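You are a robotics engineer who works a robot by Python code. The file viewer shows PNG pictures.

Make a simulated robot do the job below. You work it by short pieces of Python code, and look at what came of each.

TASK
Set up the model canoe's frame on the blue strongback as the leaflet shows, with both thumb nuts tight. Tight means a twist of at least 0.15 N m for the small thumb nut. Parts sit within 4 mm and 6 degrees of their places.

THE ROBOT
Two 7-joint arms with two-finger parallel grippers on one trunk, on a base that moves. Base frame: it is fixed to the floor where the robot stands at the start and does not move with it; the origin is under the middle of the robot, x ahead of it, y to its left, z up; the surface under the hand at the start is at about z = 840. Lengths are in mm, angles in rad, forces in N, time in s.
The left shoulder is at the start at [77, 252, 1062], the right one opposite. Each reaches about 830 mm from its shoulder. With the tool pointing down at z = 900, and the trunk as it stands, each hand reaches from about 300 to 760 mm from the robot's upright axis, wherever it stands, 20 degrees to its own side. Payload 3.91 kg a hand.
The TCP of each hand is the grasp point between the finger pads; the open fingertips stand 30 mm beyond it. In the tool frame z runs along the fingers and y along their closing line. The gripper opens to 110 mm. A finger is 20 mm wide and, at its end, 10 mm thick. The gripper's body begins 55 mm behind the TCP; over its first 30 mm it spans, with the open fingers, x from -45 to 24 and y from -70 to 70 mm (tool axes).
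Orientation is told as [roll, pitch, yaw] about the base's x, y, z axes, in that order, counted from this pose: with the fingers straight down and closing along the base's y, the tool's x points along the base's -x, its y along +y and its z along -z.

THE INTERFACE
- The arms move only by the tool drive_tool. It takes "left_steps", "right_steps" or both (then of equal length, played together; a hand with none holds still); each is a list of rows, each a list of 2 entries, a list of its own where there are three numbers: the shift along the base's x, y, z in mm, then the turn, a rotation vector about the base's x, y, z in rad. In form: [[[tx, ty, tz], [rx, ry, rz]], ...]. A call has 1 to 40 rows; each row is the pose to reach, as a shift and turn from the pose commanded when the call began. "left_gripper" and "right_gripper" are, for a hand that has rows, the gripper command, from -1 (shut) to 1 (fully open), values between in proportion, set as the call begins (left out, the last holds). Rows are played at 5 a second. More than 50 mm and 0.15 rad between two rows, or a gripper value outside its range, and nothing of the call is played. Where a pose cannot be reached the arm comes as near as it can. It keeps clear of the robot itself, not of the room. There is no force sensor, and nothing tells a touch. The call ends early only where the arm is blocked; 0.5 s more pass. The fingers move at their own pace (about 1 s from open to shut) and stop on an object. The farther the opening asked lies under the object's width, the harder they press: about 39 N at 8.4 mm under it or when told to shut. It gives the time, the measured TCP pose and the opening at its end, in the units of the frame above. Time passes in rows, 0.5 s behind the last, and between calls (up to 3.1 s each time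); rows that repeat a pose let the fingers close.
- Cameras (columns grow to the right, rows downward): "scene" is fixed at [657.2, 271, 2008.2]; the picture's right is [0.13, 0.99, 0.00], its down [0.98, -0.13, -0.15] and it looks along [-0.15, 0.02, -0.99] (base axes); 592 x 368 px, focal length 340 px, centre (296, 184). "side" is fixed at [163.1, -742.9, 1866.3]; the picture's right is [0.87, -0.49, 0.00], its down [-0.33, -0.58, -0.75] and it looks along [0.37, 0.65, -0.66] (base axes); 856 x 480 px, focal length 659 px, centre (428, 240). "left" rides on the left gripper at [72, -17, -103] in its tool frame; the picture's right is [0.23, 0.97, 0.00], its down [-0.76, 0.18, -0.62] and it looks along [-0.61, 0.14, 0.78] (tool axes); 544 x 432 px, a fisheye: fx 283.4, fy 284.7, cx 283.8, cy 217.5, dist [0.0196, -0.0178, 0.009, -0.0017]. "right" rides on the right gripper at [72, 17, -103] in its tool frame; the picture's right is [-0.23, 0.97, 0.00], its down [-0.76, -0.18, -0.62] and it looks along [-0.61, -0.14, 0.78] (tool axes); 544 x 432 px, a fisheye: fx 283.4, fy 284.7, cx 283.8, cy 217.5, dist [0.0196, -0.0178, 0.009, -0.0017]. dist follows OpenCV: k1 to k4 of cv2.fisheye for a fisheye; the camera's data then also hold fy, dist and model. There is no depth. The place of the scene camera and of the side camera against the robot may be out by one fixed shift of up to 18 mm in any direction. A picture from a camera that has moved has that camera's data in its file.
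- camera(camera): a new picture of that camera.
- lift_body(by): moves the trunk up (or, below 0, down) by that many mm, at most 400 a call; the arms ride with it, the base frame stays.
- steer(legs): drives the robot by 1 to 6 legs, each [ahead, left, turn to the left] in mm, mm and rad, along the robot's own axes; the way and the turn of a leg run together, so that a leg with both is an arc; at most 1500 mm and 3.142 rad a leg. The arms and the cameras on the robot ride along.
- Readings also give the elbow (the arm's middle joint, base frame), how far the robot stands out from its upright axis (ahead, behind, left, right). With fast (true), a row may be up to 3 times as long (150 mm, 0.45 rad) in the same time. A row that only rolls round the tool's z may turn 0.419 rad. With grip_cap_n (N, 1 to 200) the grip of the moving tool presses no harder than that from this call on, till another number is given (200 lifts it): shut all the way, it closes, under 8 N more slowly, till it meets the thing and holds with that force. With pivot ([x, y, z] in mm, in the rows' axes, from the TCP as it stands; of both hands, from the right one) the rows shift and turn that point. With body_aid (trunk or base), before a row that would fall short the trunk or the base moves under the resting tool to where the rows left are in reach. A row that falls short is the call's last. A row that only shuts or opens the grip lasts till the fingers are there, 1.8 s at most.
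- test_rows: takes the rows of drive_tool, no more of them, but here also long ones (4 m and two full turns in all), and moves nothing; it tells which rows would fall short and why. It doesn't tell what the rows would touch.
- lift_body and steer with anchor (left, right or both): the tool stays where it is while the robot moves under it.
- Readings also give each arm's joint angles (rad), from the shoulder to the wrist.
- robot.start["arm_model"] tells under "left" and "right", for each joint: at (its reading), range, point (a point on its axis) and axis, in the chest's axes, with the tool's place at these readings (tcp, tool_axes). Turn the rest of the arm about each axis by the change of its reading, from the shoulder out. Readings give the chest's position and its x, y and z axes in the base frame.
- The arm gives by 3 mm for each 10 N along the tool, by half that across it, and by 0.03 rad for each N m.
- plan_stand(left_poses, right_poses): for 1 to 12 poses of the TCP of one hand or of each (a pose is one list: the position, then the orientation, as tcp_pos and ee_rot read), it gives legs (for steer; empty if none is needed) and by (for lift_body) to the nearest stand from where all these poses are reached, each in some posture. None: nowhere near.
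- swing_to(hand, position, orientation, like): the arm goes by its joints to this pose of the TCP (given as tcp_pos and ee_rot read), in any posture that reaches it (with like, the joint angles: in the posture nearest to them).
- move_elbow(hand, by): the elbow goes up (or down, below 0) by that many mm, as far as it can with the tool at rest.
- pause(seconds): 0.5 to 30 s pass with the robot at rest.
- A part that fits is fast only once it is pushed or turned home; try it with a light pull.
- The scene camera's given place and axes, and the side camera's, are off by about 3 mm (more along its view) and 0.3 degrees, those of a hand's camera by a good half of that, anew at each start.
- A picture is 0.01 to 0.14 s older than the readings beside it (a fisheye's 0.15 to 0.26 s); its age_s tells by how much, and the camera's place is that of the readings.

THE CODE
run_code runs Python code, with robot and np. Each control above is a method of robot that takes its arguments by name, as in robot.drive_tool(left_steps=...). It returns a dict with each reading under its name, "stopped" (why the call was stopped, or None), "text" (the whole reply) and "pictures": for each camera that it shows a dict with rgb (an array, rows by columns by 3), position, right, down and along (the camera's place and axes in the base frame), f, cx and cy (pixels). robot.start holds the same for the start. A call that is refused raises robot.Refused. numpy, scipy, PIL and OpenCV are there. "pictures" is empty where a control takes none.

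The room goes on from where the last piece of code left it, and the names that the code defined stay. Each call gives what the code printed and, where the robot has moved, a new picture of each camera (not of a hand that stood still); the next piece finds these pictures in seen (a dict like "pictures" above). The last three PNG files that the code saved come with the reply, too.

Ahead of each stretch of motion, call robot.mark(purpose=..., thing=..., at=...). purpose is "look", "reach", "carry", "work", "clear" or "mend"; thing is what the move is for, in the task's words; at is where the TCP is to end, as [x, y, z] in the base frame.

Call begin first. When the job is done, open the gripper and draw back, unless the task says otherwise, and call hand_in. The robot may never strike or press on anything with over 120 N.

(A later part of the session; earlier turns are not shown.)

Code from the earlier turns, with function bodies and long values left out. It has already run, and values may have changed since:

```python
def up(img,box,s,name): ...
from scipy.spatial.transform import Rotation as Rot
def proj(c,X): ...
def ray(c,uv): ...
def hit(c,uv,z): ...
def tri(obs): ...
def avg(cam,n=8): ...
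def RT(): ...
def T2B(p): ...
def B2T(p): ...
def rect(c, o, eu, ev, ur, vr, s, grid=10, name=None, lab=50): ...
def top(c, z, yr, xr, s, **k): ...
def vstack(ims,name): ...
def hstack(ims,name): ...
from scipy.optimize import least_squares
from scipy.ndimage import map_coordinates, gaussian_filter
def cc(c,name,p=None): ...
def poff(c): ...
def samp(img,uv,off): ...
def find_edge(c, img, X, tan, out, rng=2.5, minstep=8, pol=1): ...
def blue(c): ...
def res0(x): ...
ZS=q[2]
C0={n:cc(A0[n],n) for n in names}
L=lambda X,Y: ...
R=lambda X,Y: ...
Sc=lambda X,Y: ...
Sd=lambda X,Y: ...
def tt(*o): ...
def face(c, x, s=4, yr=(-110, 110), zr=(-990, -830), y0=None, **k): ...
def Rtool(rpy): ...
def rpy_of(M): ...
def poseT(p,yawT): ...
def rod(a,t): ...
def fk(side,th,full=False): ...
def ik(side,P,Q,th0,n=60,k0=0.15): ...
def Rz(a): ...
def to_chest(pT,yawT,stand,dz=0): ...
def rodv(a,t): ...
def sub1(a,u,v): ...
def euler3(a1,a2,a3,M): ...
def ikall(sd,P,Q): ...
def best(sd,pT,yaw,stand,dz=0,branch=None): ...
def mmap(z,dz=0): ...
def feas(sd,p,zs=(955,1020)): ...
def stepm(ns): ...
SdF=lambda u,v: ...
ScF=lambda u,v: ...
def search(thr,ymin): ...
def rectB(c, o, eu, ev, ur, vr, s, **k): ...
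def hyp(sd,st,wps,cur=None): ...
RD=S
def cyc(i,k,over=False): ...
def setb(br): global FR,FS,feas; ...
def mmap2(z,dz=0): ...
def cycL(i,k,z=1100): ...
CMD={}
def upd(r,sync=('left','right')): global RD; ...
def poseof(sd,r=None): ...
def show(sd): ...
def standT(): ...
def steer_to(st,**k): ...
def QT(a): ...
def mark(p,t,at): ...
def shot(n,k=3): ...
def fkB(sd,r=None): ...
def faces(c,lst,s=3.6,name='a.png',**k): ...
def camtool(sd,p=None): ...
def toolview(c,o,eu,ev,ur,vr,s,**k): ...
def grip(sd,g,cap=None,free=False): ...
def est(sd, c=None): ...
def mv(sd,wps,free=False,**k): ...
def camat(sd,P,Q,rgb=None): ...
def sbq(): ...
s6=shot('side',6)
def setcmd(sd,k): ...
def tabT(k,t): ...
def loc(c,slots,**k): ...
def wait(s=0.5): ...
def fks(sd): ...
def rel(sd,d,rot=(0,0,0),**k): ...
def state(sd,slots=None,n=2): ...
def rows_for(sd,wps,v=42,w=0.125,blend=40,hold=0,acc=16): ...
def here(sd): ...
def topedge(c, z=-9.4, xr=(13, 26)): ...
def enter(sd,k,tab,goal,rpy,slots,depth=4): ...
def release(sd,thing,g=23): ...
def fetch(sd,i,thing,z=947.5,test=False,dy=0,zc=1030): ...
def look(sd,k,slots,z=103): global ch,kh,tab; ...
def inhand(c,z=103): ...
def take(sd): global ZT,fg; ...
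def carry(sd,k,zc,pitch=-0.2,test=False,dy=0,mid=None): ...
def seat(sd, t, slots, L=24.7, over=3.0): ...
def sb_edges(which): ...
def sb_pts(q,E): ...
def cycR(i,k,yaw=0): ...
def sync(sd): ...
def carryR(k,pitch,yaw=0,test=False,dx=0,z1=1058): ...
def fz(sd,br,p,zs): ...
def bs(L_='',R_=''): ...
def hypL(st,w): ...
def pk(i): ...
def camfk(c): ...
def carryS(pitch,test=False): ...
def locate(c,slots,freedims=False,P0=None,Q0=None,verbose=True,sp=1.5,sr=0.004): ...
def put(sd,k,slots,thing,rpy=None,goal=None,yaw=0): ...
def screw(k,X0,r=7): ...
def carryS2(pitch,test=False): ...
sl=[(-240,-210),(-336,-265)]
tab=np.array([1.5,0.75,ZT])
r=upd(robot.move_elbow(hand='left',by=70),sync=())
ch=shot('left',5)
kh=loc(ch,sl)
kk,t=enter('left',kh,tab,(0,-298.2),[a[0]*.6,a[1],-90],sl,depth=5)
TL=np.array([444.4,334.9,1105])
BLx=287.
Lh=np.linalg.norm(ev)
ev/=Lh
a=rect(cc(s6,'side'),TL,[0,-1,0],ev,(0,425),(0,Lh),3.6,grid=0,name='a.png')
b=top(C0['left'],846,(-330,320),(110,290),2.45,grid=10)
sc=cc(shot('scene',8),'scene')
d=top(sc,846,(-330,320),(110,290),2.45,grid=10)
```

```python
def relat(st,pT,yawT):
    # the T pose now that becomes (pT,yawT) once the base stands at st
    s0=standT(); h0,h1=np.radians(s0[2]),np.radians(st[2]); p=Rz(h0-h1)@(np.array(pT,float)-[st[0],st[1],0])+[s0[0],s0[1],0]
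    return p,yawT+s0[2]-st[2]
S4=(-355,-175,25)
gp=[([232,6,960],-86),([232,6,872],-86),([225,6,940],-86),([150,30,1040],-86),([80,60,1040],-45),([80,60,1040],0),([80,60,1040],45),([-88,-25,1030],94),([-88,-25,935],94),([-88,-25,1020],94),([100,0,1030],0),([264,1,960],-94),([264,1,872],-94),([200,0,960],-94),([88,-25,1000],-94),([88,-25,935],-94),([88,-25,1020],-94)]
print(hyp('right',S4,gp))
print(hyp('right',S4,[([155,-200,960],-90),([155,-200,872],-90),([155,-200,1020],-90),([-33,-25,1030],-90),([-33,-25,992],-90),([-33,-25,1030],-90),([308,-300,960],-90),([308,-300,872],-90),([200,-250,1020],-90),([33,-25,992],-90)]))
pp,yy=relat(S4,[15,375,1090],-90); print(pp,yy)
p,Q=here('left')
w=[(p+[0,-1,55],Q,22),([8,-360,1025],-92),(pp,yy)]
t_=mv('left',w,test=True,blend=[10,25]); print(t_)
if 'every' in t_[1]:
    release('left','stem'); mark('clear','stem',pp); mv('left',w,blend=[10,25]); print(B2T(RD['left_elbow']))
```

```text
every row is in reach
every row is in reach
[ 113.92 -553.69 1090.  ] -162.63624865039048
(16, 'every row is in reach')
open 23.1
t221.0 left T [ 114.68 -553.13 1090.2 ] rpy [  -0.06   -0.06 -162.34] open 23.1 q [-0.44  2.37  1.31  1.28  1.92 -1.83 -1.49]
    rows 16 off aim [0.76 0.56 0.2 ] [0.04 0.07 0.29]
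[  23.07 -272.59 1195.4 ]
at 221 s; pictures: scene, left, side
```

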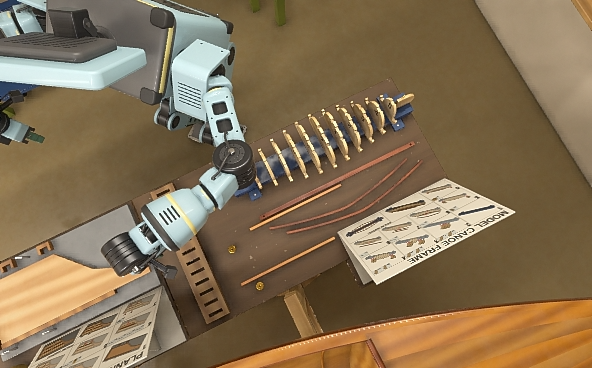

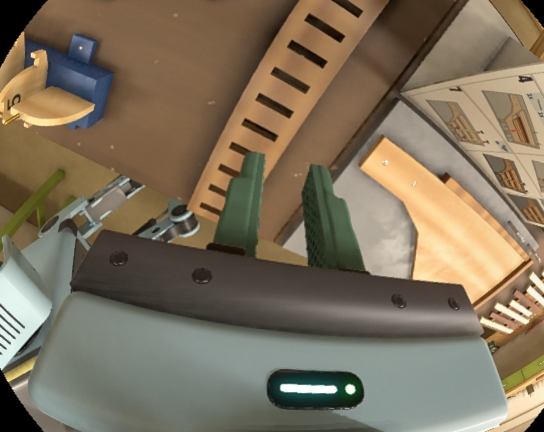

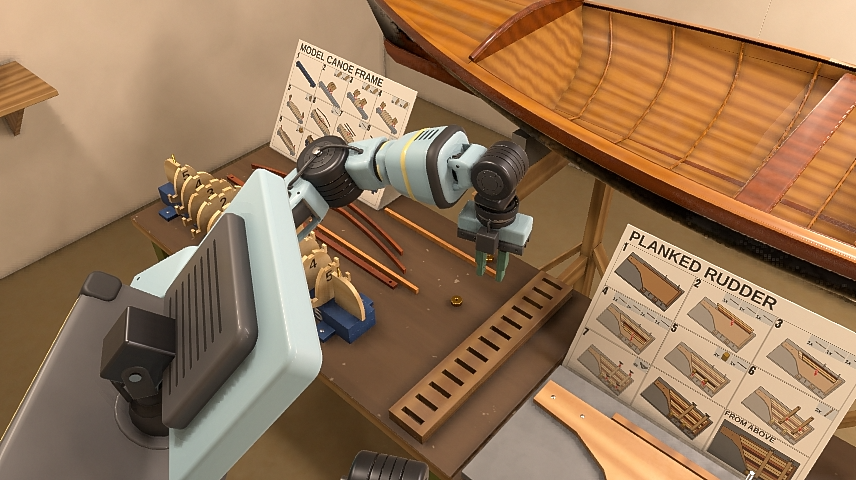

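```python
def mv2(wl,wr,gl=None,gr=None,test=False,cap=None,**k):
    rl,el=rows_for('left',wl,**k) if wl else ([[[0,0,0],[0,0,0]]],CMD['left'])
    rr,er=rows_for('right',wr,**k) if wr else ([[[0,0,0],[0,0,0]]],CMD['right'])
    n=max(len(rl),len(rr))
    def st(r):
        A=np.r_[np.zeros((1,6)),np.array(r,float).reshape(-1,6)]; t=np.arange(1,n+1)/n*len(r)
        return [[list(map(float,z[:3])),list(map(float,z[3:]))] for z in np.stack([np.interp(t,np.arange(len(A)),A[:,j]) for j in range(6)],1)]
    a=dict(left_steps=st(rl),right_steps=st(rr))
    if test: return n,robot.test_rows(**a)['text']
    if gl is not None: a['left_gripper']=float(gl/55-1)
    if gr is not None: a['right_gripper']=float(gr/55-1)
    if cap is not None: a['grip_cap_n']=cap
    upd(robot.drive_tool(**a),sync=()); CMD['left']=el; CMD['right']=er; show('left'); show('right')
mark('reach','curved rail',[232,6,872])
steer_to(S4); sync('left'); sync('right'); show('left'); show('right')
wait(0.5); cr2=shot('right',4)
mv2(None,[([231,4,975],-86),([231,4,930],-86,14)],gl=110,gr=24,blend=15)
```

```text
stand [-359.74 -168.56   28.91]
t225.0 left T [ -27.2   408.95 1089.2 ] rpy [ -0.17   0.06 -85.62] open 23.1 q [-0.44  2.37  1.31  1.28  1.92 -1.83 -1.49]
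t225.0 right T [  80.65  -97.4  1064.4 ] rpy [ 0.11  0.34 28.68] open 23.5 q [ 2.56  0.67 -1.46  1.95 -1.11  1.78 -1.79]
t230.1 left T [ -27.11  408.6  1089.4 ] rpy [ -0.17   0.06 -85.62] open 110.0 q [-0.44  2.37  1.31  1.29  1.92 -1.83 -1.49]
t230.1 right T [231.02   3.17 930.3 ] rpy [ -0.06   0.   -86.14] open 23.5 q [ 2.4   0.4  -1.82  1.33 -1.3   1.49 -0.24]
at 230 s; pictures: scene, right, left, side
```

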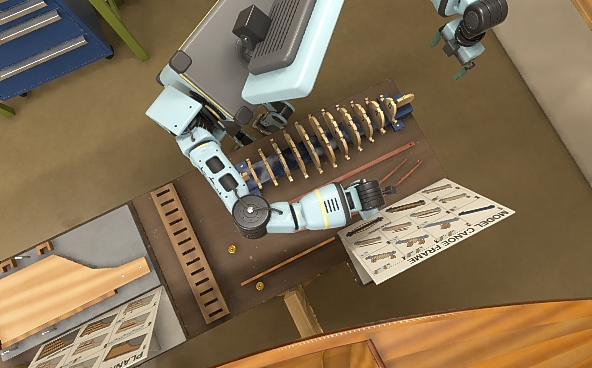

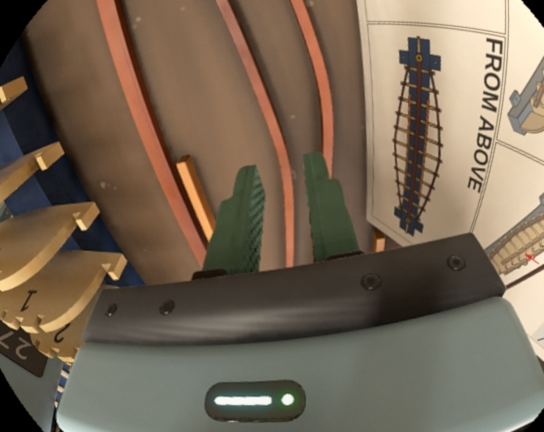

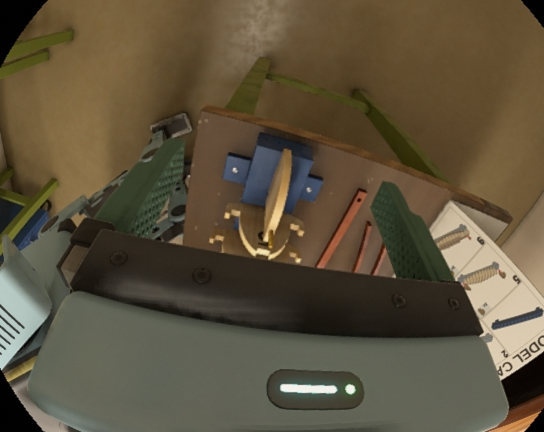

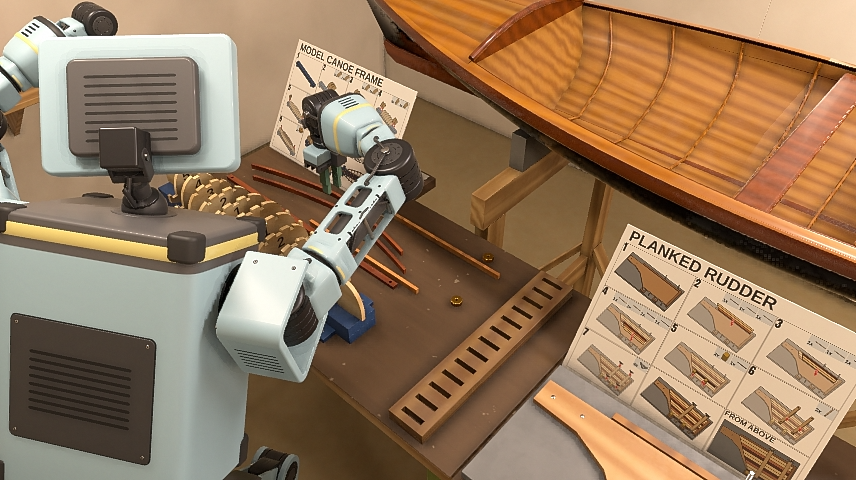

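```python
cg1=shot('right',6); kg=camfk(cg1); co=shot('left',6)
a=rect(kg,TL,[0,-1,0],ev,(255,425),(200,Lh+5),9,grid=0,name='a.png')
k2_=camfk(cr2)
b=top(kg,850,(-130,130),(115,300),5.5,grid=5,lab=10); b.save('b.png')
up(cr2['rgb'],(0,0,544,300),2.8,'c.png')
```

```text
at 230 s; pictures: a.png, b.png, c.png
```

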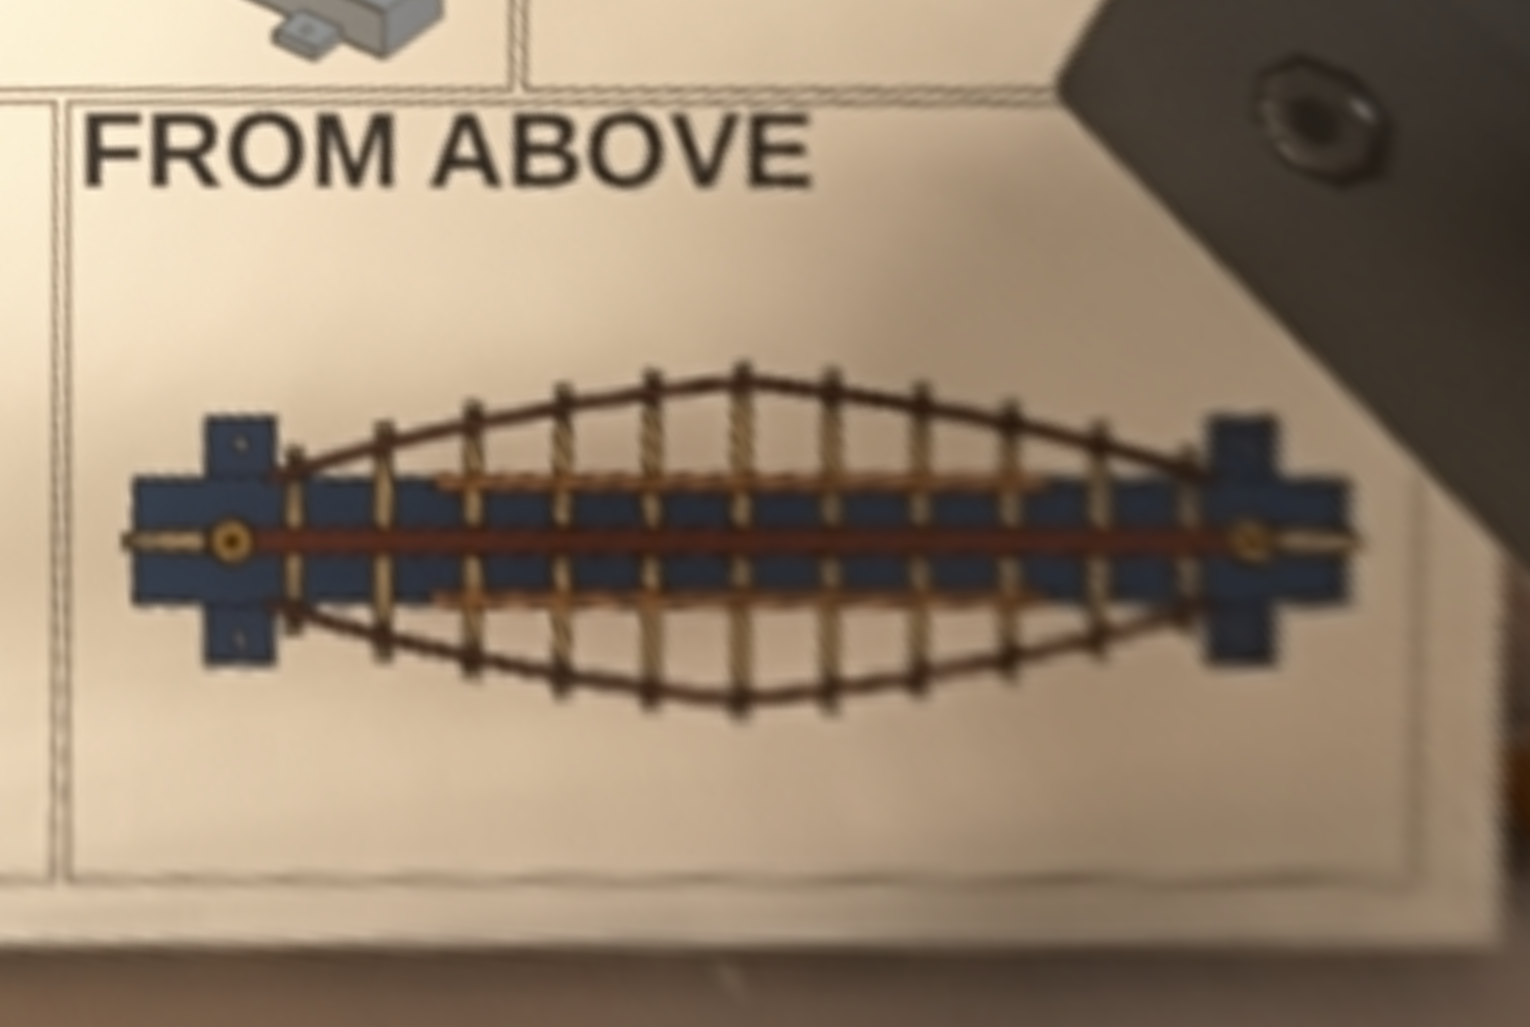

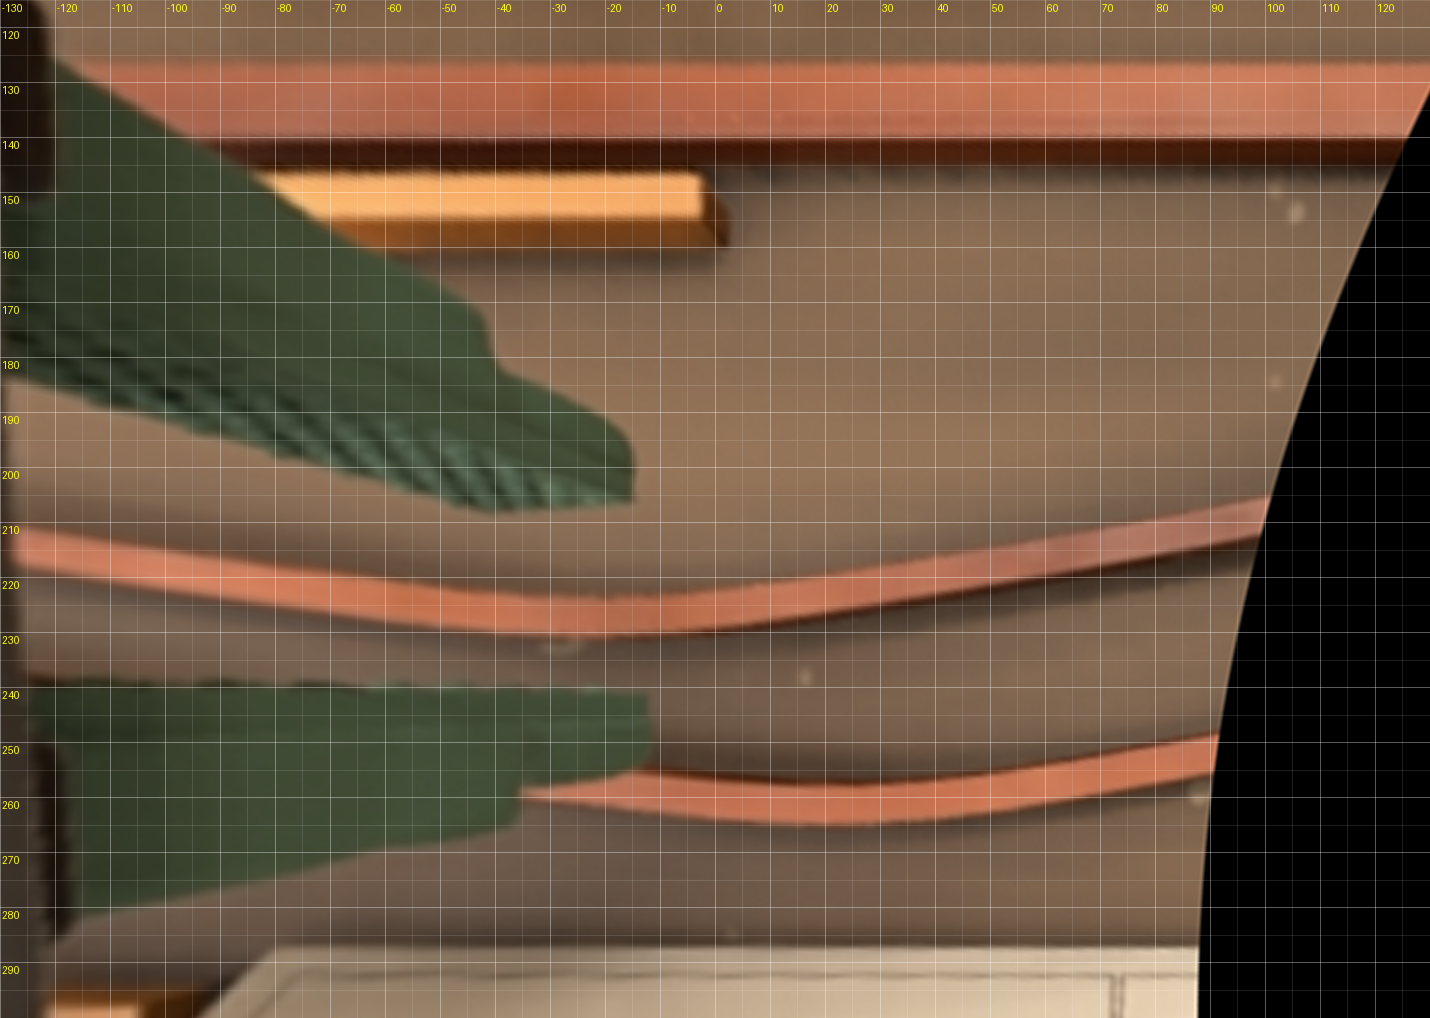

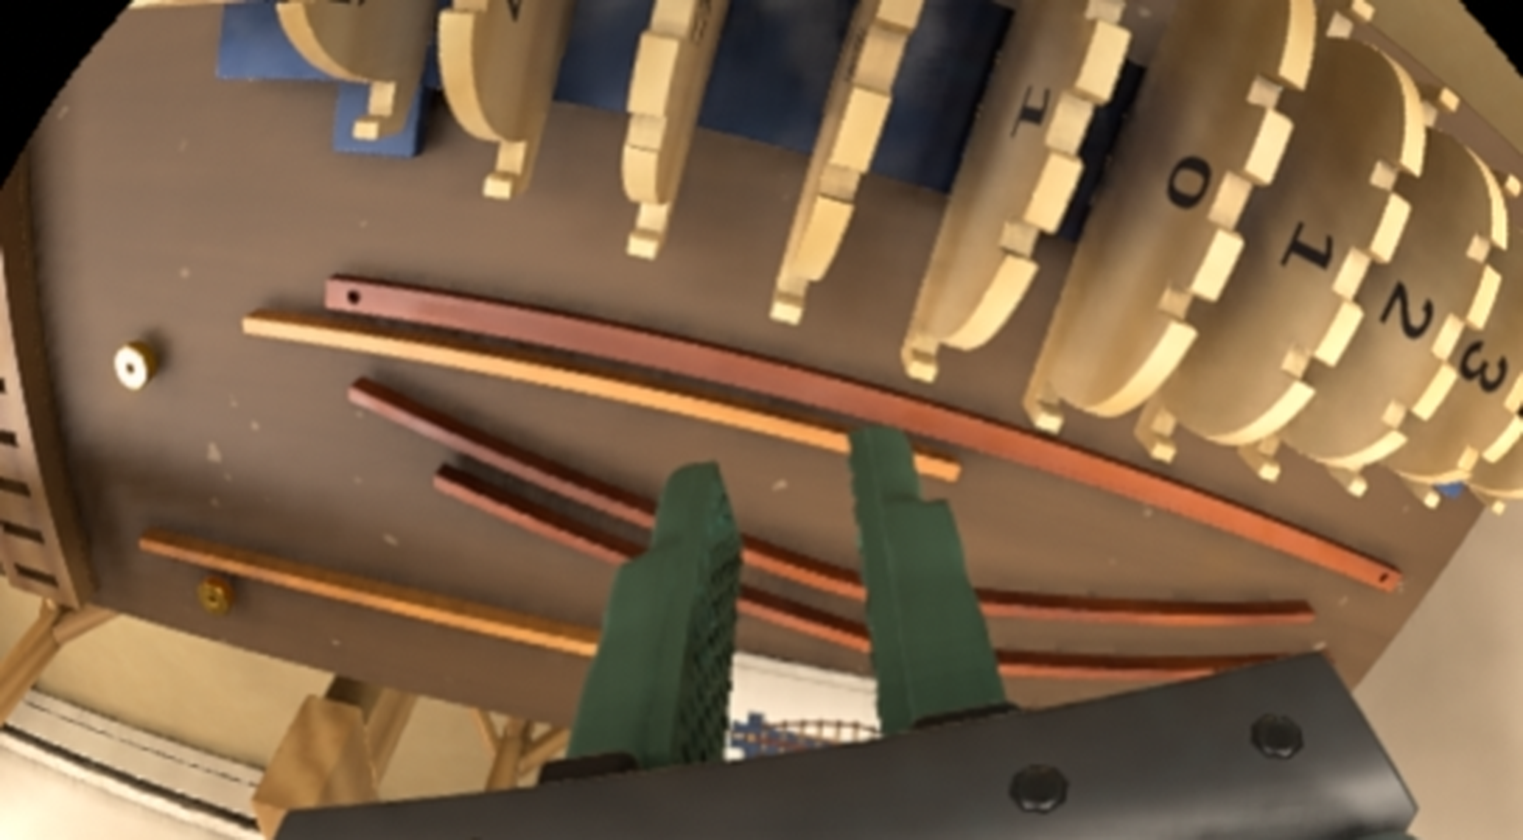

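```python
def trace(k,z,ys,x0,half=9,chan=None,wid=None):
    # centre and width of a bright strip running along Y, in the plane z
    f=k['rgb'].astype(float); img=f[...,0] if chan is None else chan(f); out=[]
    for y in ys:
        xc=x0(y); xs=np.arange(xc-half,xc+half,0.05)
        X=T2B(np.stack(np.broadcast_arrays(xs[None],np.array([y-1,y,y+1.])[:,None],z),-1)); pr=samp(img,proj(k,X),poff(k)).mean(0)
        g=np.gradient(gaussian_filter(pr,4))
        if wid:
            n=int(wid/0.05); sc_=g[:-n]-g[n:]; i=sc_.argmax(); a=slice(max(0,i-20),i+20); b=slice(i+n-20,i+n+20)
        else: i=g.argmax(); j=g.argmin(); a=slice(max(0,i-20),i+20); b=slice(max(0,j-20),j+20)
        w=np.clip(g[a]-0.6*g[a].max(),0,None); e1=(w*xs[a]).sum()/max(w.sum(),1e-9); w=np.clip(-g[b]+0.6*g[b].min(),0,None); e2=(w*xs[b]).sum()/max(w.sum(),1e-9)
        out.append((y,(e1+e2)/2,e2-e1,min(g[a].max(),-g[b].min())*20))
    return np.array(out)
drop=lambda s:np.interp(np.abs(s),[0,25,50,100,150,200,250,270],[0,1.6,5.2,12.9,22.4,34.2,48.5,55])
tg=trace(kg,850.5,np.arange(-120,96,5.),lambda y:227.2-drop(y+20),half=7,wid=6.6); print(tg.T[1],tg.T[2].mean())
ts1=trace(sc,850.5,np.arange(-275,240,10.),lambda y:231.5-drop(y+20)-0.012*(y+20),half=10,wid=6.6)
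ts2=trace(sc,850.5,np.arange(-230,285,10.),lambda y:265.5-drop(y-26)-0.03*(y-26),half=10,wid=6.6)
from scipy.interpolate import CubicSpline
KN=np.array([0,12,25,50,100,150,200,250,270.])
def shape(d): 
    cs_=CubicSpline(KN,np.r_[0,d],bc_type=((1,0),'not-a-knot')); return lambda s:cs_(np.abs(s))
def rres(sh,t,x,y,a): # rail with apex (x,y), yaw a, bulging to +X
    s=-(t[:,1]-x)*np.sin(a)+(t[:,0]-y)*np.cos(a); u=(t[:,1]-x)*np.cos(a)+(t[:,0]-y)*np.sin(a); return u+sh(s)
def res(p):
    sh=shape(p[:8]); return np.r_[rres(sh,tg,*p[8:11])/0.1,rres(sh,ts1,*p[11:14])/0.3,rres(sh,ts2,*p[14:17])/0.3,(p[12]+19.5)/0.7,(p[15]-26)/0.7]
s=least_squares(res,np.r_[drop(KN[1:]),227.2,-20,0.012,231.5,-20,.012,265.5,26,.03],loss='soft_l1'); print(s.x[:8],s.x[8:11],s.x[11:14],s.x[14:],np.degrees(s.x[[10,13,16]]),np.std(s.fun))
SH_=shape(s.x[:8]); G1=s.x[8:11]; print(kg['P'],np.degrees(np.arctan((SH_(35)-SH_(15))/20)))
```

```text
[215.37 216.24 217.12 217.91 218.63 219.37 220.06 220.82 221.56 222.23 222.83 223.49 224.18 224.83 225.52 226.02 226.38 226.83 226.93 227.05 227.34 227.
 226.78 226.39 225.91 225.25 224.61 223.89 223.13 222.35 221.46 220.74 219.75 218.97 218.18 217.35 216.43 215.54 214.67 213.76 212.83 211.88 210.88 209.89] 6.769915039717052
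[ 0.39  1.54  4.98 13.   22.9  34.71 48.15 53.63] [227.17 -20.27   0.01] [231.43 -19.64   0.01] [265.49  27.23   0.03] [0.72 0.63 1.57] 0.8934956824726017
[230.66   4.   929.89] 6.249677992231962
at 230 s; pictures: none, as the robot has not moved
```

```python
def nudge(sd,k,P,rpy,**kw):
    # move by what the picture k says is missing to P, from the present command
    setcmd(sd,k); return P,QT(rpy)
setcmd('right',kg)
mv('right',[([226.5,4.7,895],-83,16),([226.5,4.7,871.5],-83,8)],blend=6)
wait(0.5); cg2=shot('right',3); print(fks('right'))
toolview(cg2,[0,0,21],[0,1,0],[-1,0,0],(-45,45),(-90,70),6,grid=5,lab=10,name='a.png')
```

```text
t231.8 right T [226.61   4.47 871.6 ] rpy [ -0.11   0.   -82.76] open 23.5 q [ 2.3   0.41 -1.84  1.36 -1.37  1.41 -0.27]
    rows 6 off aim [ 0.11 -0.23  0.1 ] [-0.01  0.11  0.24]
(array([227.1 ,   5.72, 870.99]), array([ -0.11,   0.03, -82.77]))
at 232 s; pictures: scene, right, side, a.png
```

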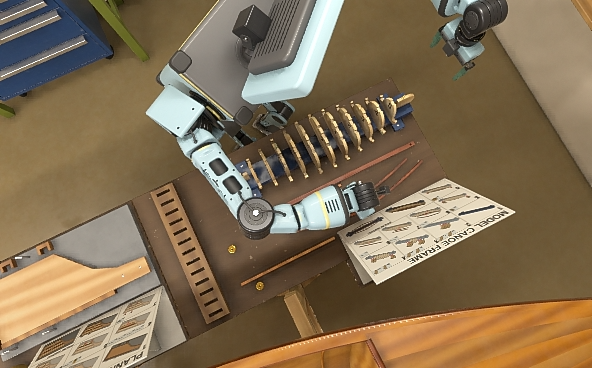

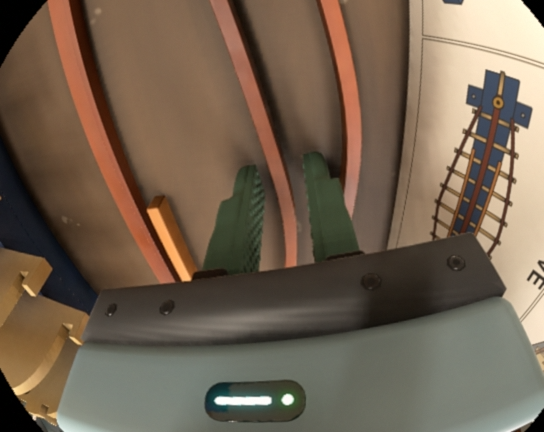

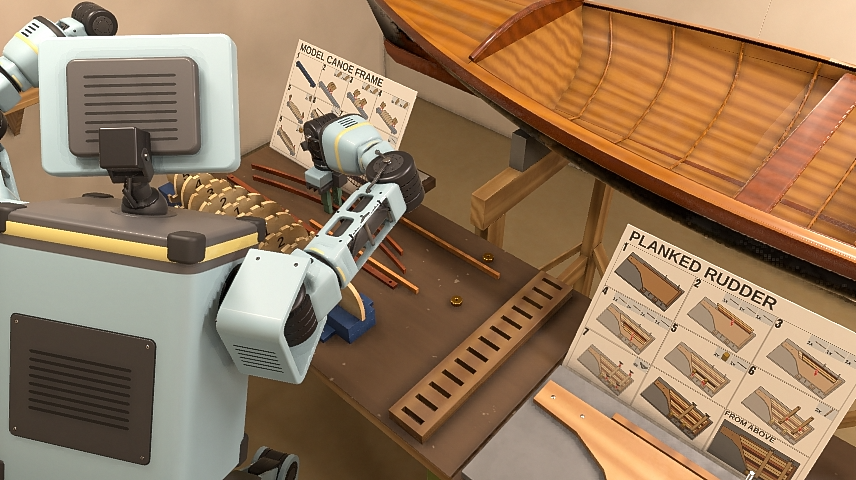

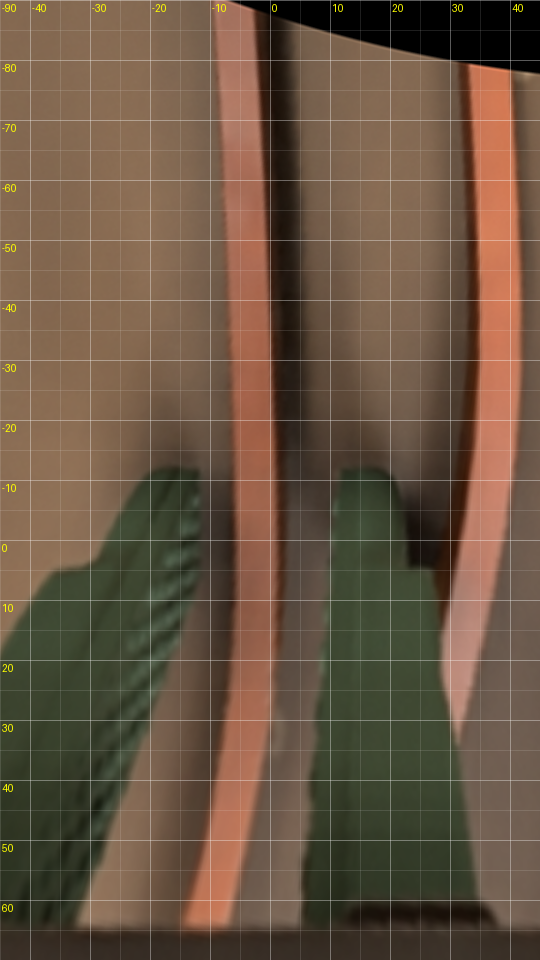

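```python
grip('right',0); fg=fks('right'); print(fg); cg3=shot('right',4)
kg2=camfk(cg2)
def ttool(c):
    # camera placed so that the T frame is the tool frame turned: X=y, Y=x, z up
    Q=QT(-90); k=camat(c['name'],T2B([0,0,0]),Q,c['rgb']); return k
def fitrail(c,z,sgn=1,rng=(-60,84),skip=(-45,14),p0=None):
    k=ttool(c); ys=np.array([y for y in np.arange(*rng,3.) if not skip[0]<y<skip[1]])
    p=np.array(p0 or [-2.4,-25*sgn,-0.109*sgn])
    for half in (8,6):
        t=trace(k,-z,ys,lambda y:p[0]-SH_(y-p[1])-p[2]*(y-p[1]),half=half,wid=6.7)
        t=t[(t[:,3]>4)&(abs(t[:,2]-6.7)<0.9)]
        s=least_squares(lambda q_:np.r_[rres(SH_,t,*q_)/0.1,(q_[1]-p[1])/3],p,loss='soft_l1'); p=s.x
    print('rail in tool: apex y %.2f x %.2f yaw %.2f'%(p[0],p[1],np.degrees(p[2])),'n',len(t),'rms %.2f'%(np.std(s.fun)*.1),'w %.2f'%t[:,2].mean())
    return p
p2=fitrail(cg2,21,skip=(0,0)); p3=fitrail(cg3,21)
hstack([top(kg,850,(-40,60),(120,170),7,grid=5,lab=10),top(kg2,850,(-40,60),(120,170),7,grid=5,lab=10)],'b.png')
toolview(cg3,[0,0,21],[0,1,0],[-1,0,0],(-45,45),(-90,70),4,grid=5,lab=10,name='a.png'); print(B2T(kg['position']),B2T(kg2['position']))
```

```text
t232.8 right T [226.67   4.97 871.7 ] rpy [ -0.11   0.   -82.76] open 6.5 q [ 2.3   0.4  -1.84  1.36 -1.37  1.41 -0.27]
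    off aim [0.17 0.27 0.2 ]
(array([227.1 ,   5.72, 870.99]), array([ -0.11,   0.03, -82.77]))
rail in tool: apex y -3.60 x -28.64 yaw -6.63 n 48 rms 0.05 w 6.81
rail in tool: apex y -2.81 x -3.38 yaw -5.45 n 28 rms 0.14 w 6.77
[ 242.75   76.86 1032.02] [235.13  79.45 973.33]
at 233 s; pictures: scene, right, side, b.png, a.png
```

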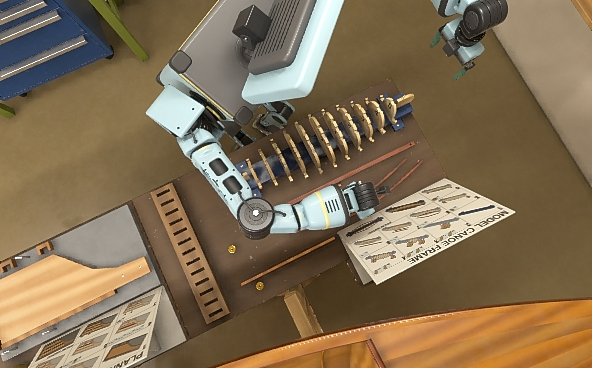

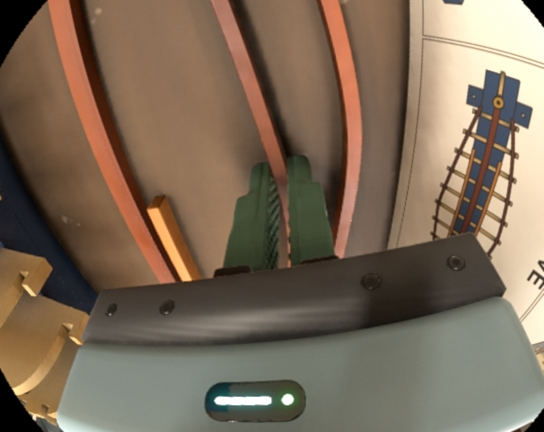

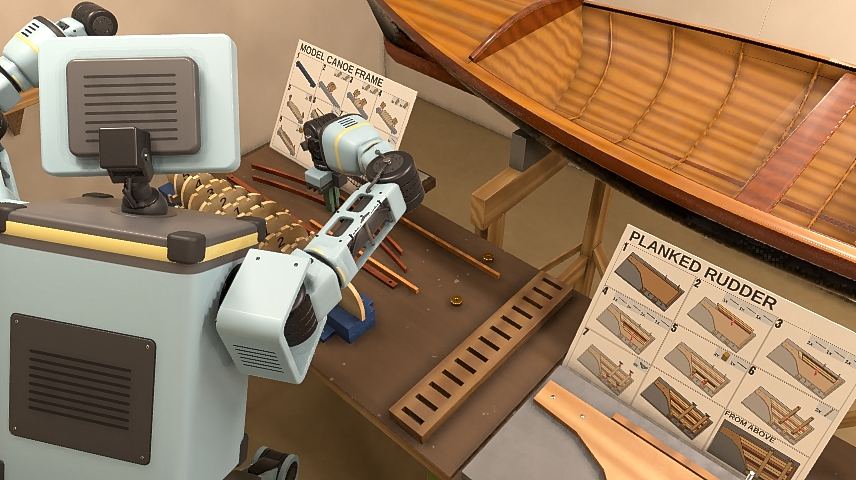

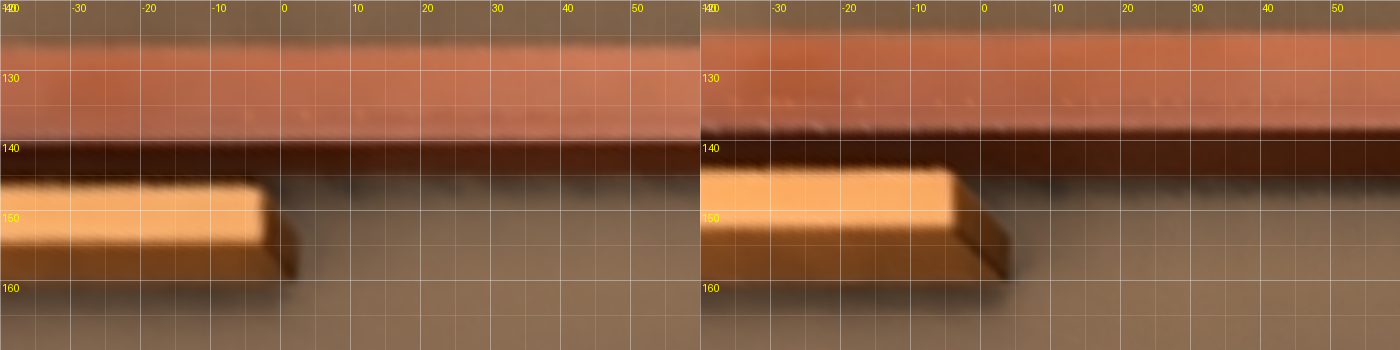

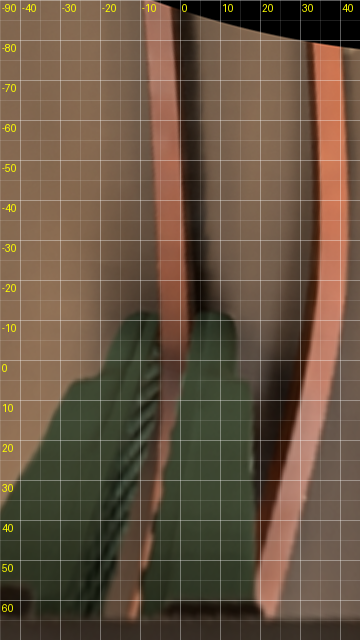

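```python
def fitrail(c,z,x,sgn=1,rng=(14,84),p0=None,verbose=True):
    k=ttool(c); ys=np.arange(*rng,2.); p=np.array(p0 or [-2.4,-0.112*sgn])
    for half in (8,6):
        t=trace(k,-z,ys,lambda y:p[0]-SH_(y-x)-p[1]*(y-x),half=half,wid=6.7)
        t=t[(t[:,3]>3)&(abs(t[:,2]-6.7)<0.9)]
        s=least_squares(lambda q_:rres(SH_,t,q_[0],x,q_[1])/0.1,p,loss='soft_l1'); p=s.x
    if verbose: print('rail in tool: apex y %.2f x %.2f yaw %.2f'%(p[0],x,np.degrees(p[1])),'n',len(t),'rms %.2f'%(np.std(s.fun)*.1),'w %.2f'%t[:,2].mean())
    return np.array([p[0],x,p[1]])
fitrail(cg2,21,-27); pr=fitrail(cg3,21,-27)
def railgoal(pr,side,z,X0=89.3):
    # TCP place and yaw that put the apex at (side*X0,0), square
    yaw=-90-np.degrees(pr[2])+(180 if side<0 else 0); Q=RT().T@QT(yaw)
    return np.array([side*X0,0,0])-Q@[pr[1],pr[0],0]+[0,0,z],yaw
Pg,yg=railgoal(pr,-1,962); print(Pg,yg)
p,Q=here('right'); y0=-83
w=[(p+[0,0,30],Q,14),([140,30,1042],y0+3),([75,45,1042],y0+45),([45,45,1042],y0+90),([10,25,1042],y0+135),([Pg[0]-2,Pg[1],1040],yg),([Pg[0]-2,Pg[1],1015],yg,20)]
t_=mv('right',w,test=True,blend=[12,40,60,60,60,10]); print(t_)
```

```text
rail in tool: apex y -3.59 x -27.00 yaw -6.57 n 35 rms 0.02 w 6.60
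rail in tool: apex y -2.33 x -27.00 yaw -6.13 n 35 rms 0.03 w 6.63
[-88.74 -27.09 962.  ] 96.12613248344
(34, 'every row is in reach')
at 233 s; pictures: scene, side
```

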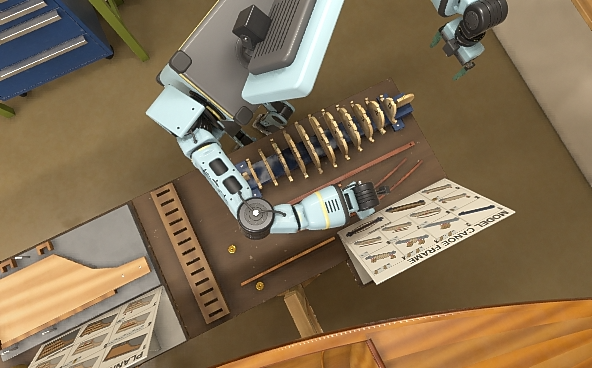

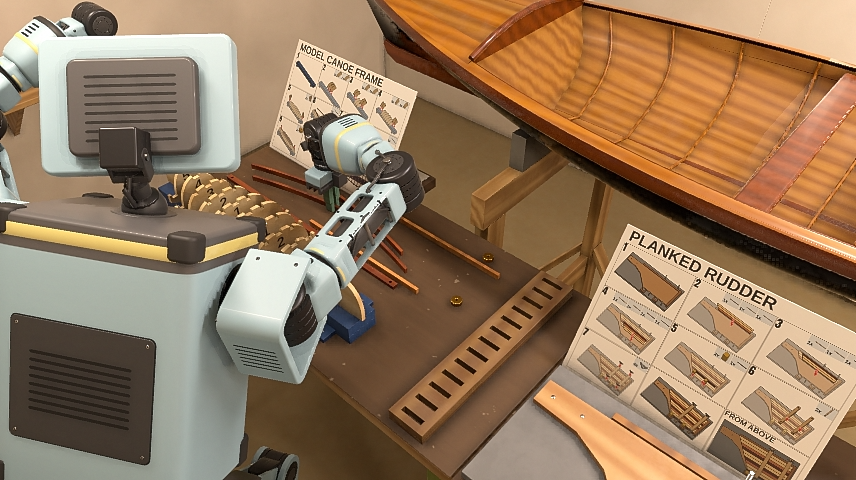

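```python
def railpts(pr,z=27):
    s=np.linspace(-268,268,55); u=-SH_(s); a=pr[2]
    return np.c_[pr[1]+s*np.cos(a)+u*np.sin(a),pr[0]+u*np.cos(a)-s*np.sin(a),np.full_like(s,z)]
def sweep(sd,w,pts,**k):
    rows,_=rows_for(sd,w,**k); P0,Q0=CMD[sd]; st=standT(); h=np.radians(st[2]); m=[1e9]*3
    for t,r in rows:
        X=B2T(P0+t+pts@(Rot.from_rotvec(r).as_matrix()@Q0).T)
        inY=(X[:,1]>-100)&(X[:,1]<350); m[0]=min(m[0],np.where(inY,288+0.59*(X[:,2]-846)-X[:,0],1e9).min())
        fw=(X[:,0]-st[0])*np.cos(h)+(X[:,1]-st[1])*np.sin(h); lf=-(X[:,0]-st[0])*np.sin(h)+(X[:,1]-st[1])*np.cos(h); m[1]=min(m[1],np.where(abs(lf)<330,fw,1e9).min())
        over=(abs(X[:,0])<30)&(abs(X[:,1])<350); m[2]=min(m[2],np.where(over,X[:,2]-6-987,1e9).min())
    print('leaflet %.0f  ahead of robot axis %.0f  over studs %.0f'%tuple(m)); return m
w=[(p+[0,0,30],Q,14),([140,30,1042],y0+3),([75,45,1042],y0+45),([45,45,1042],y0+90),([15,25,1042],y0+135),([Pg[0]-2,Pg[1],1042],yg),([Pg[0]-2,Pg[1],1010],yg,25),([Pg[0]-2,Pg[1],963],yg,12)]
bl=[12,40,60,60,60,12,10]
m=sweep('right',w,railpts(pr),blend=bl); t_=mv('right',w,test=True,blend=bl); print(t_)
if m[0]>15 and m[1]>180 and m[2]>10 and 'every' in t_[1] and t_[0]<=40:
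    mark('carry','curved rail',[Pg[0],Pg[1],936]); mv('right',w,blend=bl)
```

```text
leaflet 47  ahead of robot axis 194  over studs 22
(38, 'every row is in reach')
t240.8 right T [-91.43 -27.88 962.7 ] rpy [ 0.06 -0.06 96.52] open 6.5 q [ 2.35  0.23 -1.43  2.19 -1.29  1.6  -2.34]
    rows 38 off aim [-0.69 -0.79 -0.3 ] [0.05 0.06 0.39]
at 241 s; pictures: scene, right, side
```

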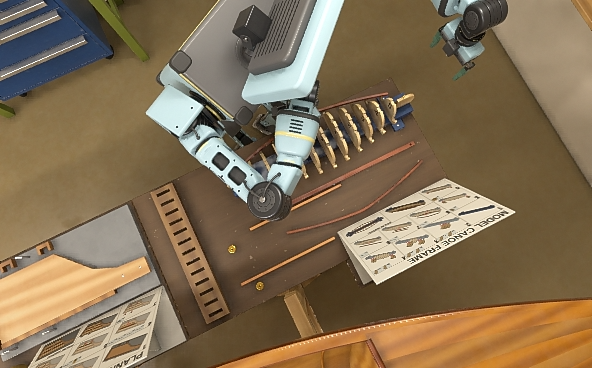

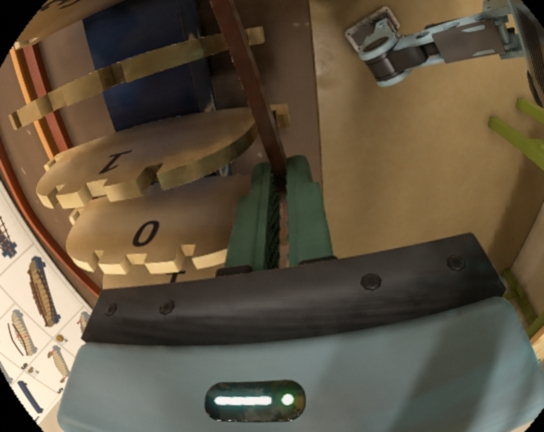

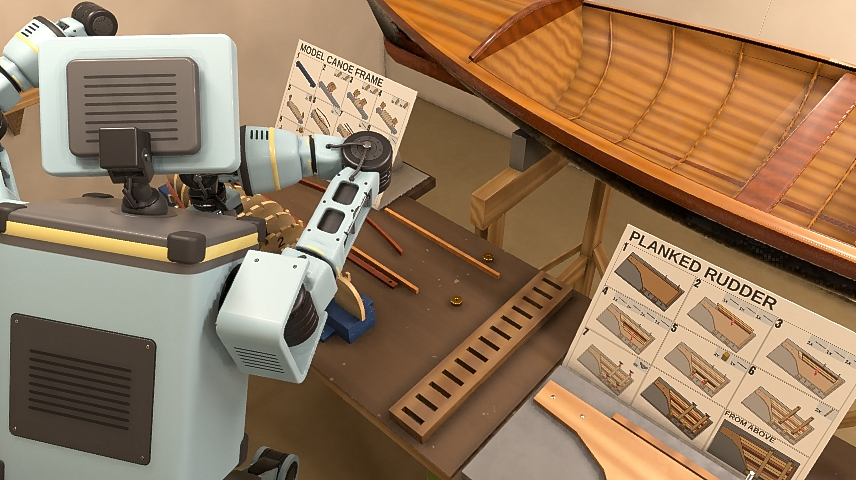

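```python
ca=shot('right',6); cb=shot('left',6); sc2=cc(shot('scene',8),'scene')
ka=camfk(ca); kb=loc(cb,[(262,336)]); print(screw(kb,[-55,280,850]),screw(kb,[55,280,850]),B2T(kb['position']))
pr2=fitrail(ca,21,-27)
def gam(k,g=0.6):
    o=dict(k); o['rgb']=(255*(k['rgb']/255.)**g).astype(np.uint8); return o
zr=ka['P'][2]-21; print(ka['P'],B2T(ka['position']),zr)
hstack([top(gam(ka),912,(-120,-35),(-105,105),5.5,grid=5,lab=10),top(gam(ka),zr,(-120,-35),(-105,105),5.5,grid=5,lab=10)],'a.png')
hstack([top(gam(kb),912,(170,300),(-80,80),5.5,grid=5,lab=10),top(gam(kb),zr,(170,300),(-80,80),5.5,grid=5,lab=10)],'b.png')
vstack([top(sc2,912,(30,350),(-110,110),3.2,grid=10),top(sc2,zr,(30,350),(-110,10),3.2,grid=10)],'c.png')
```

```text
located [ -24.37  408.94 1088.74] [ -0.11   0.08 -85.59] d [ 2.28  0.39 -2.29] [-0.   -0.    0.04] n 29 end 8 rms 0.21 
(array([-54.54, 280.14, 850.  ]), np.float64(4.732807485071979)) (array([ 54.67, 280.18, 850.  ]), np.float64(4.8441516088443235)) [ -46.95  479.61 1192.81]
rail in tool: apex y -3.75 x -27.00 yaw -6.47 n 8 rms 0.85 w 6.82
[-91.92 -27.04 963.08] [-100.56 -100.37 1065.22] 942.0755038940664
at 241 s; pictures: a.png, b.png, c.png
```

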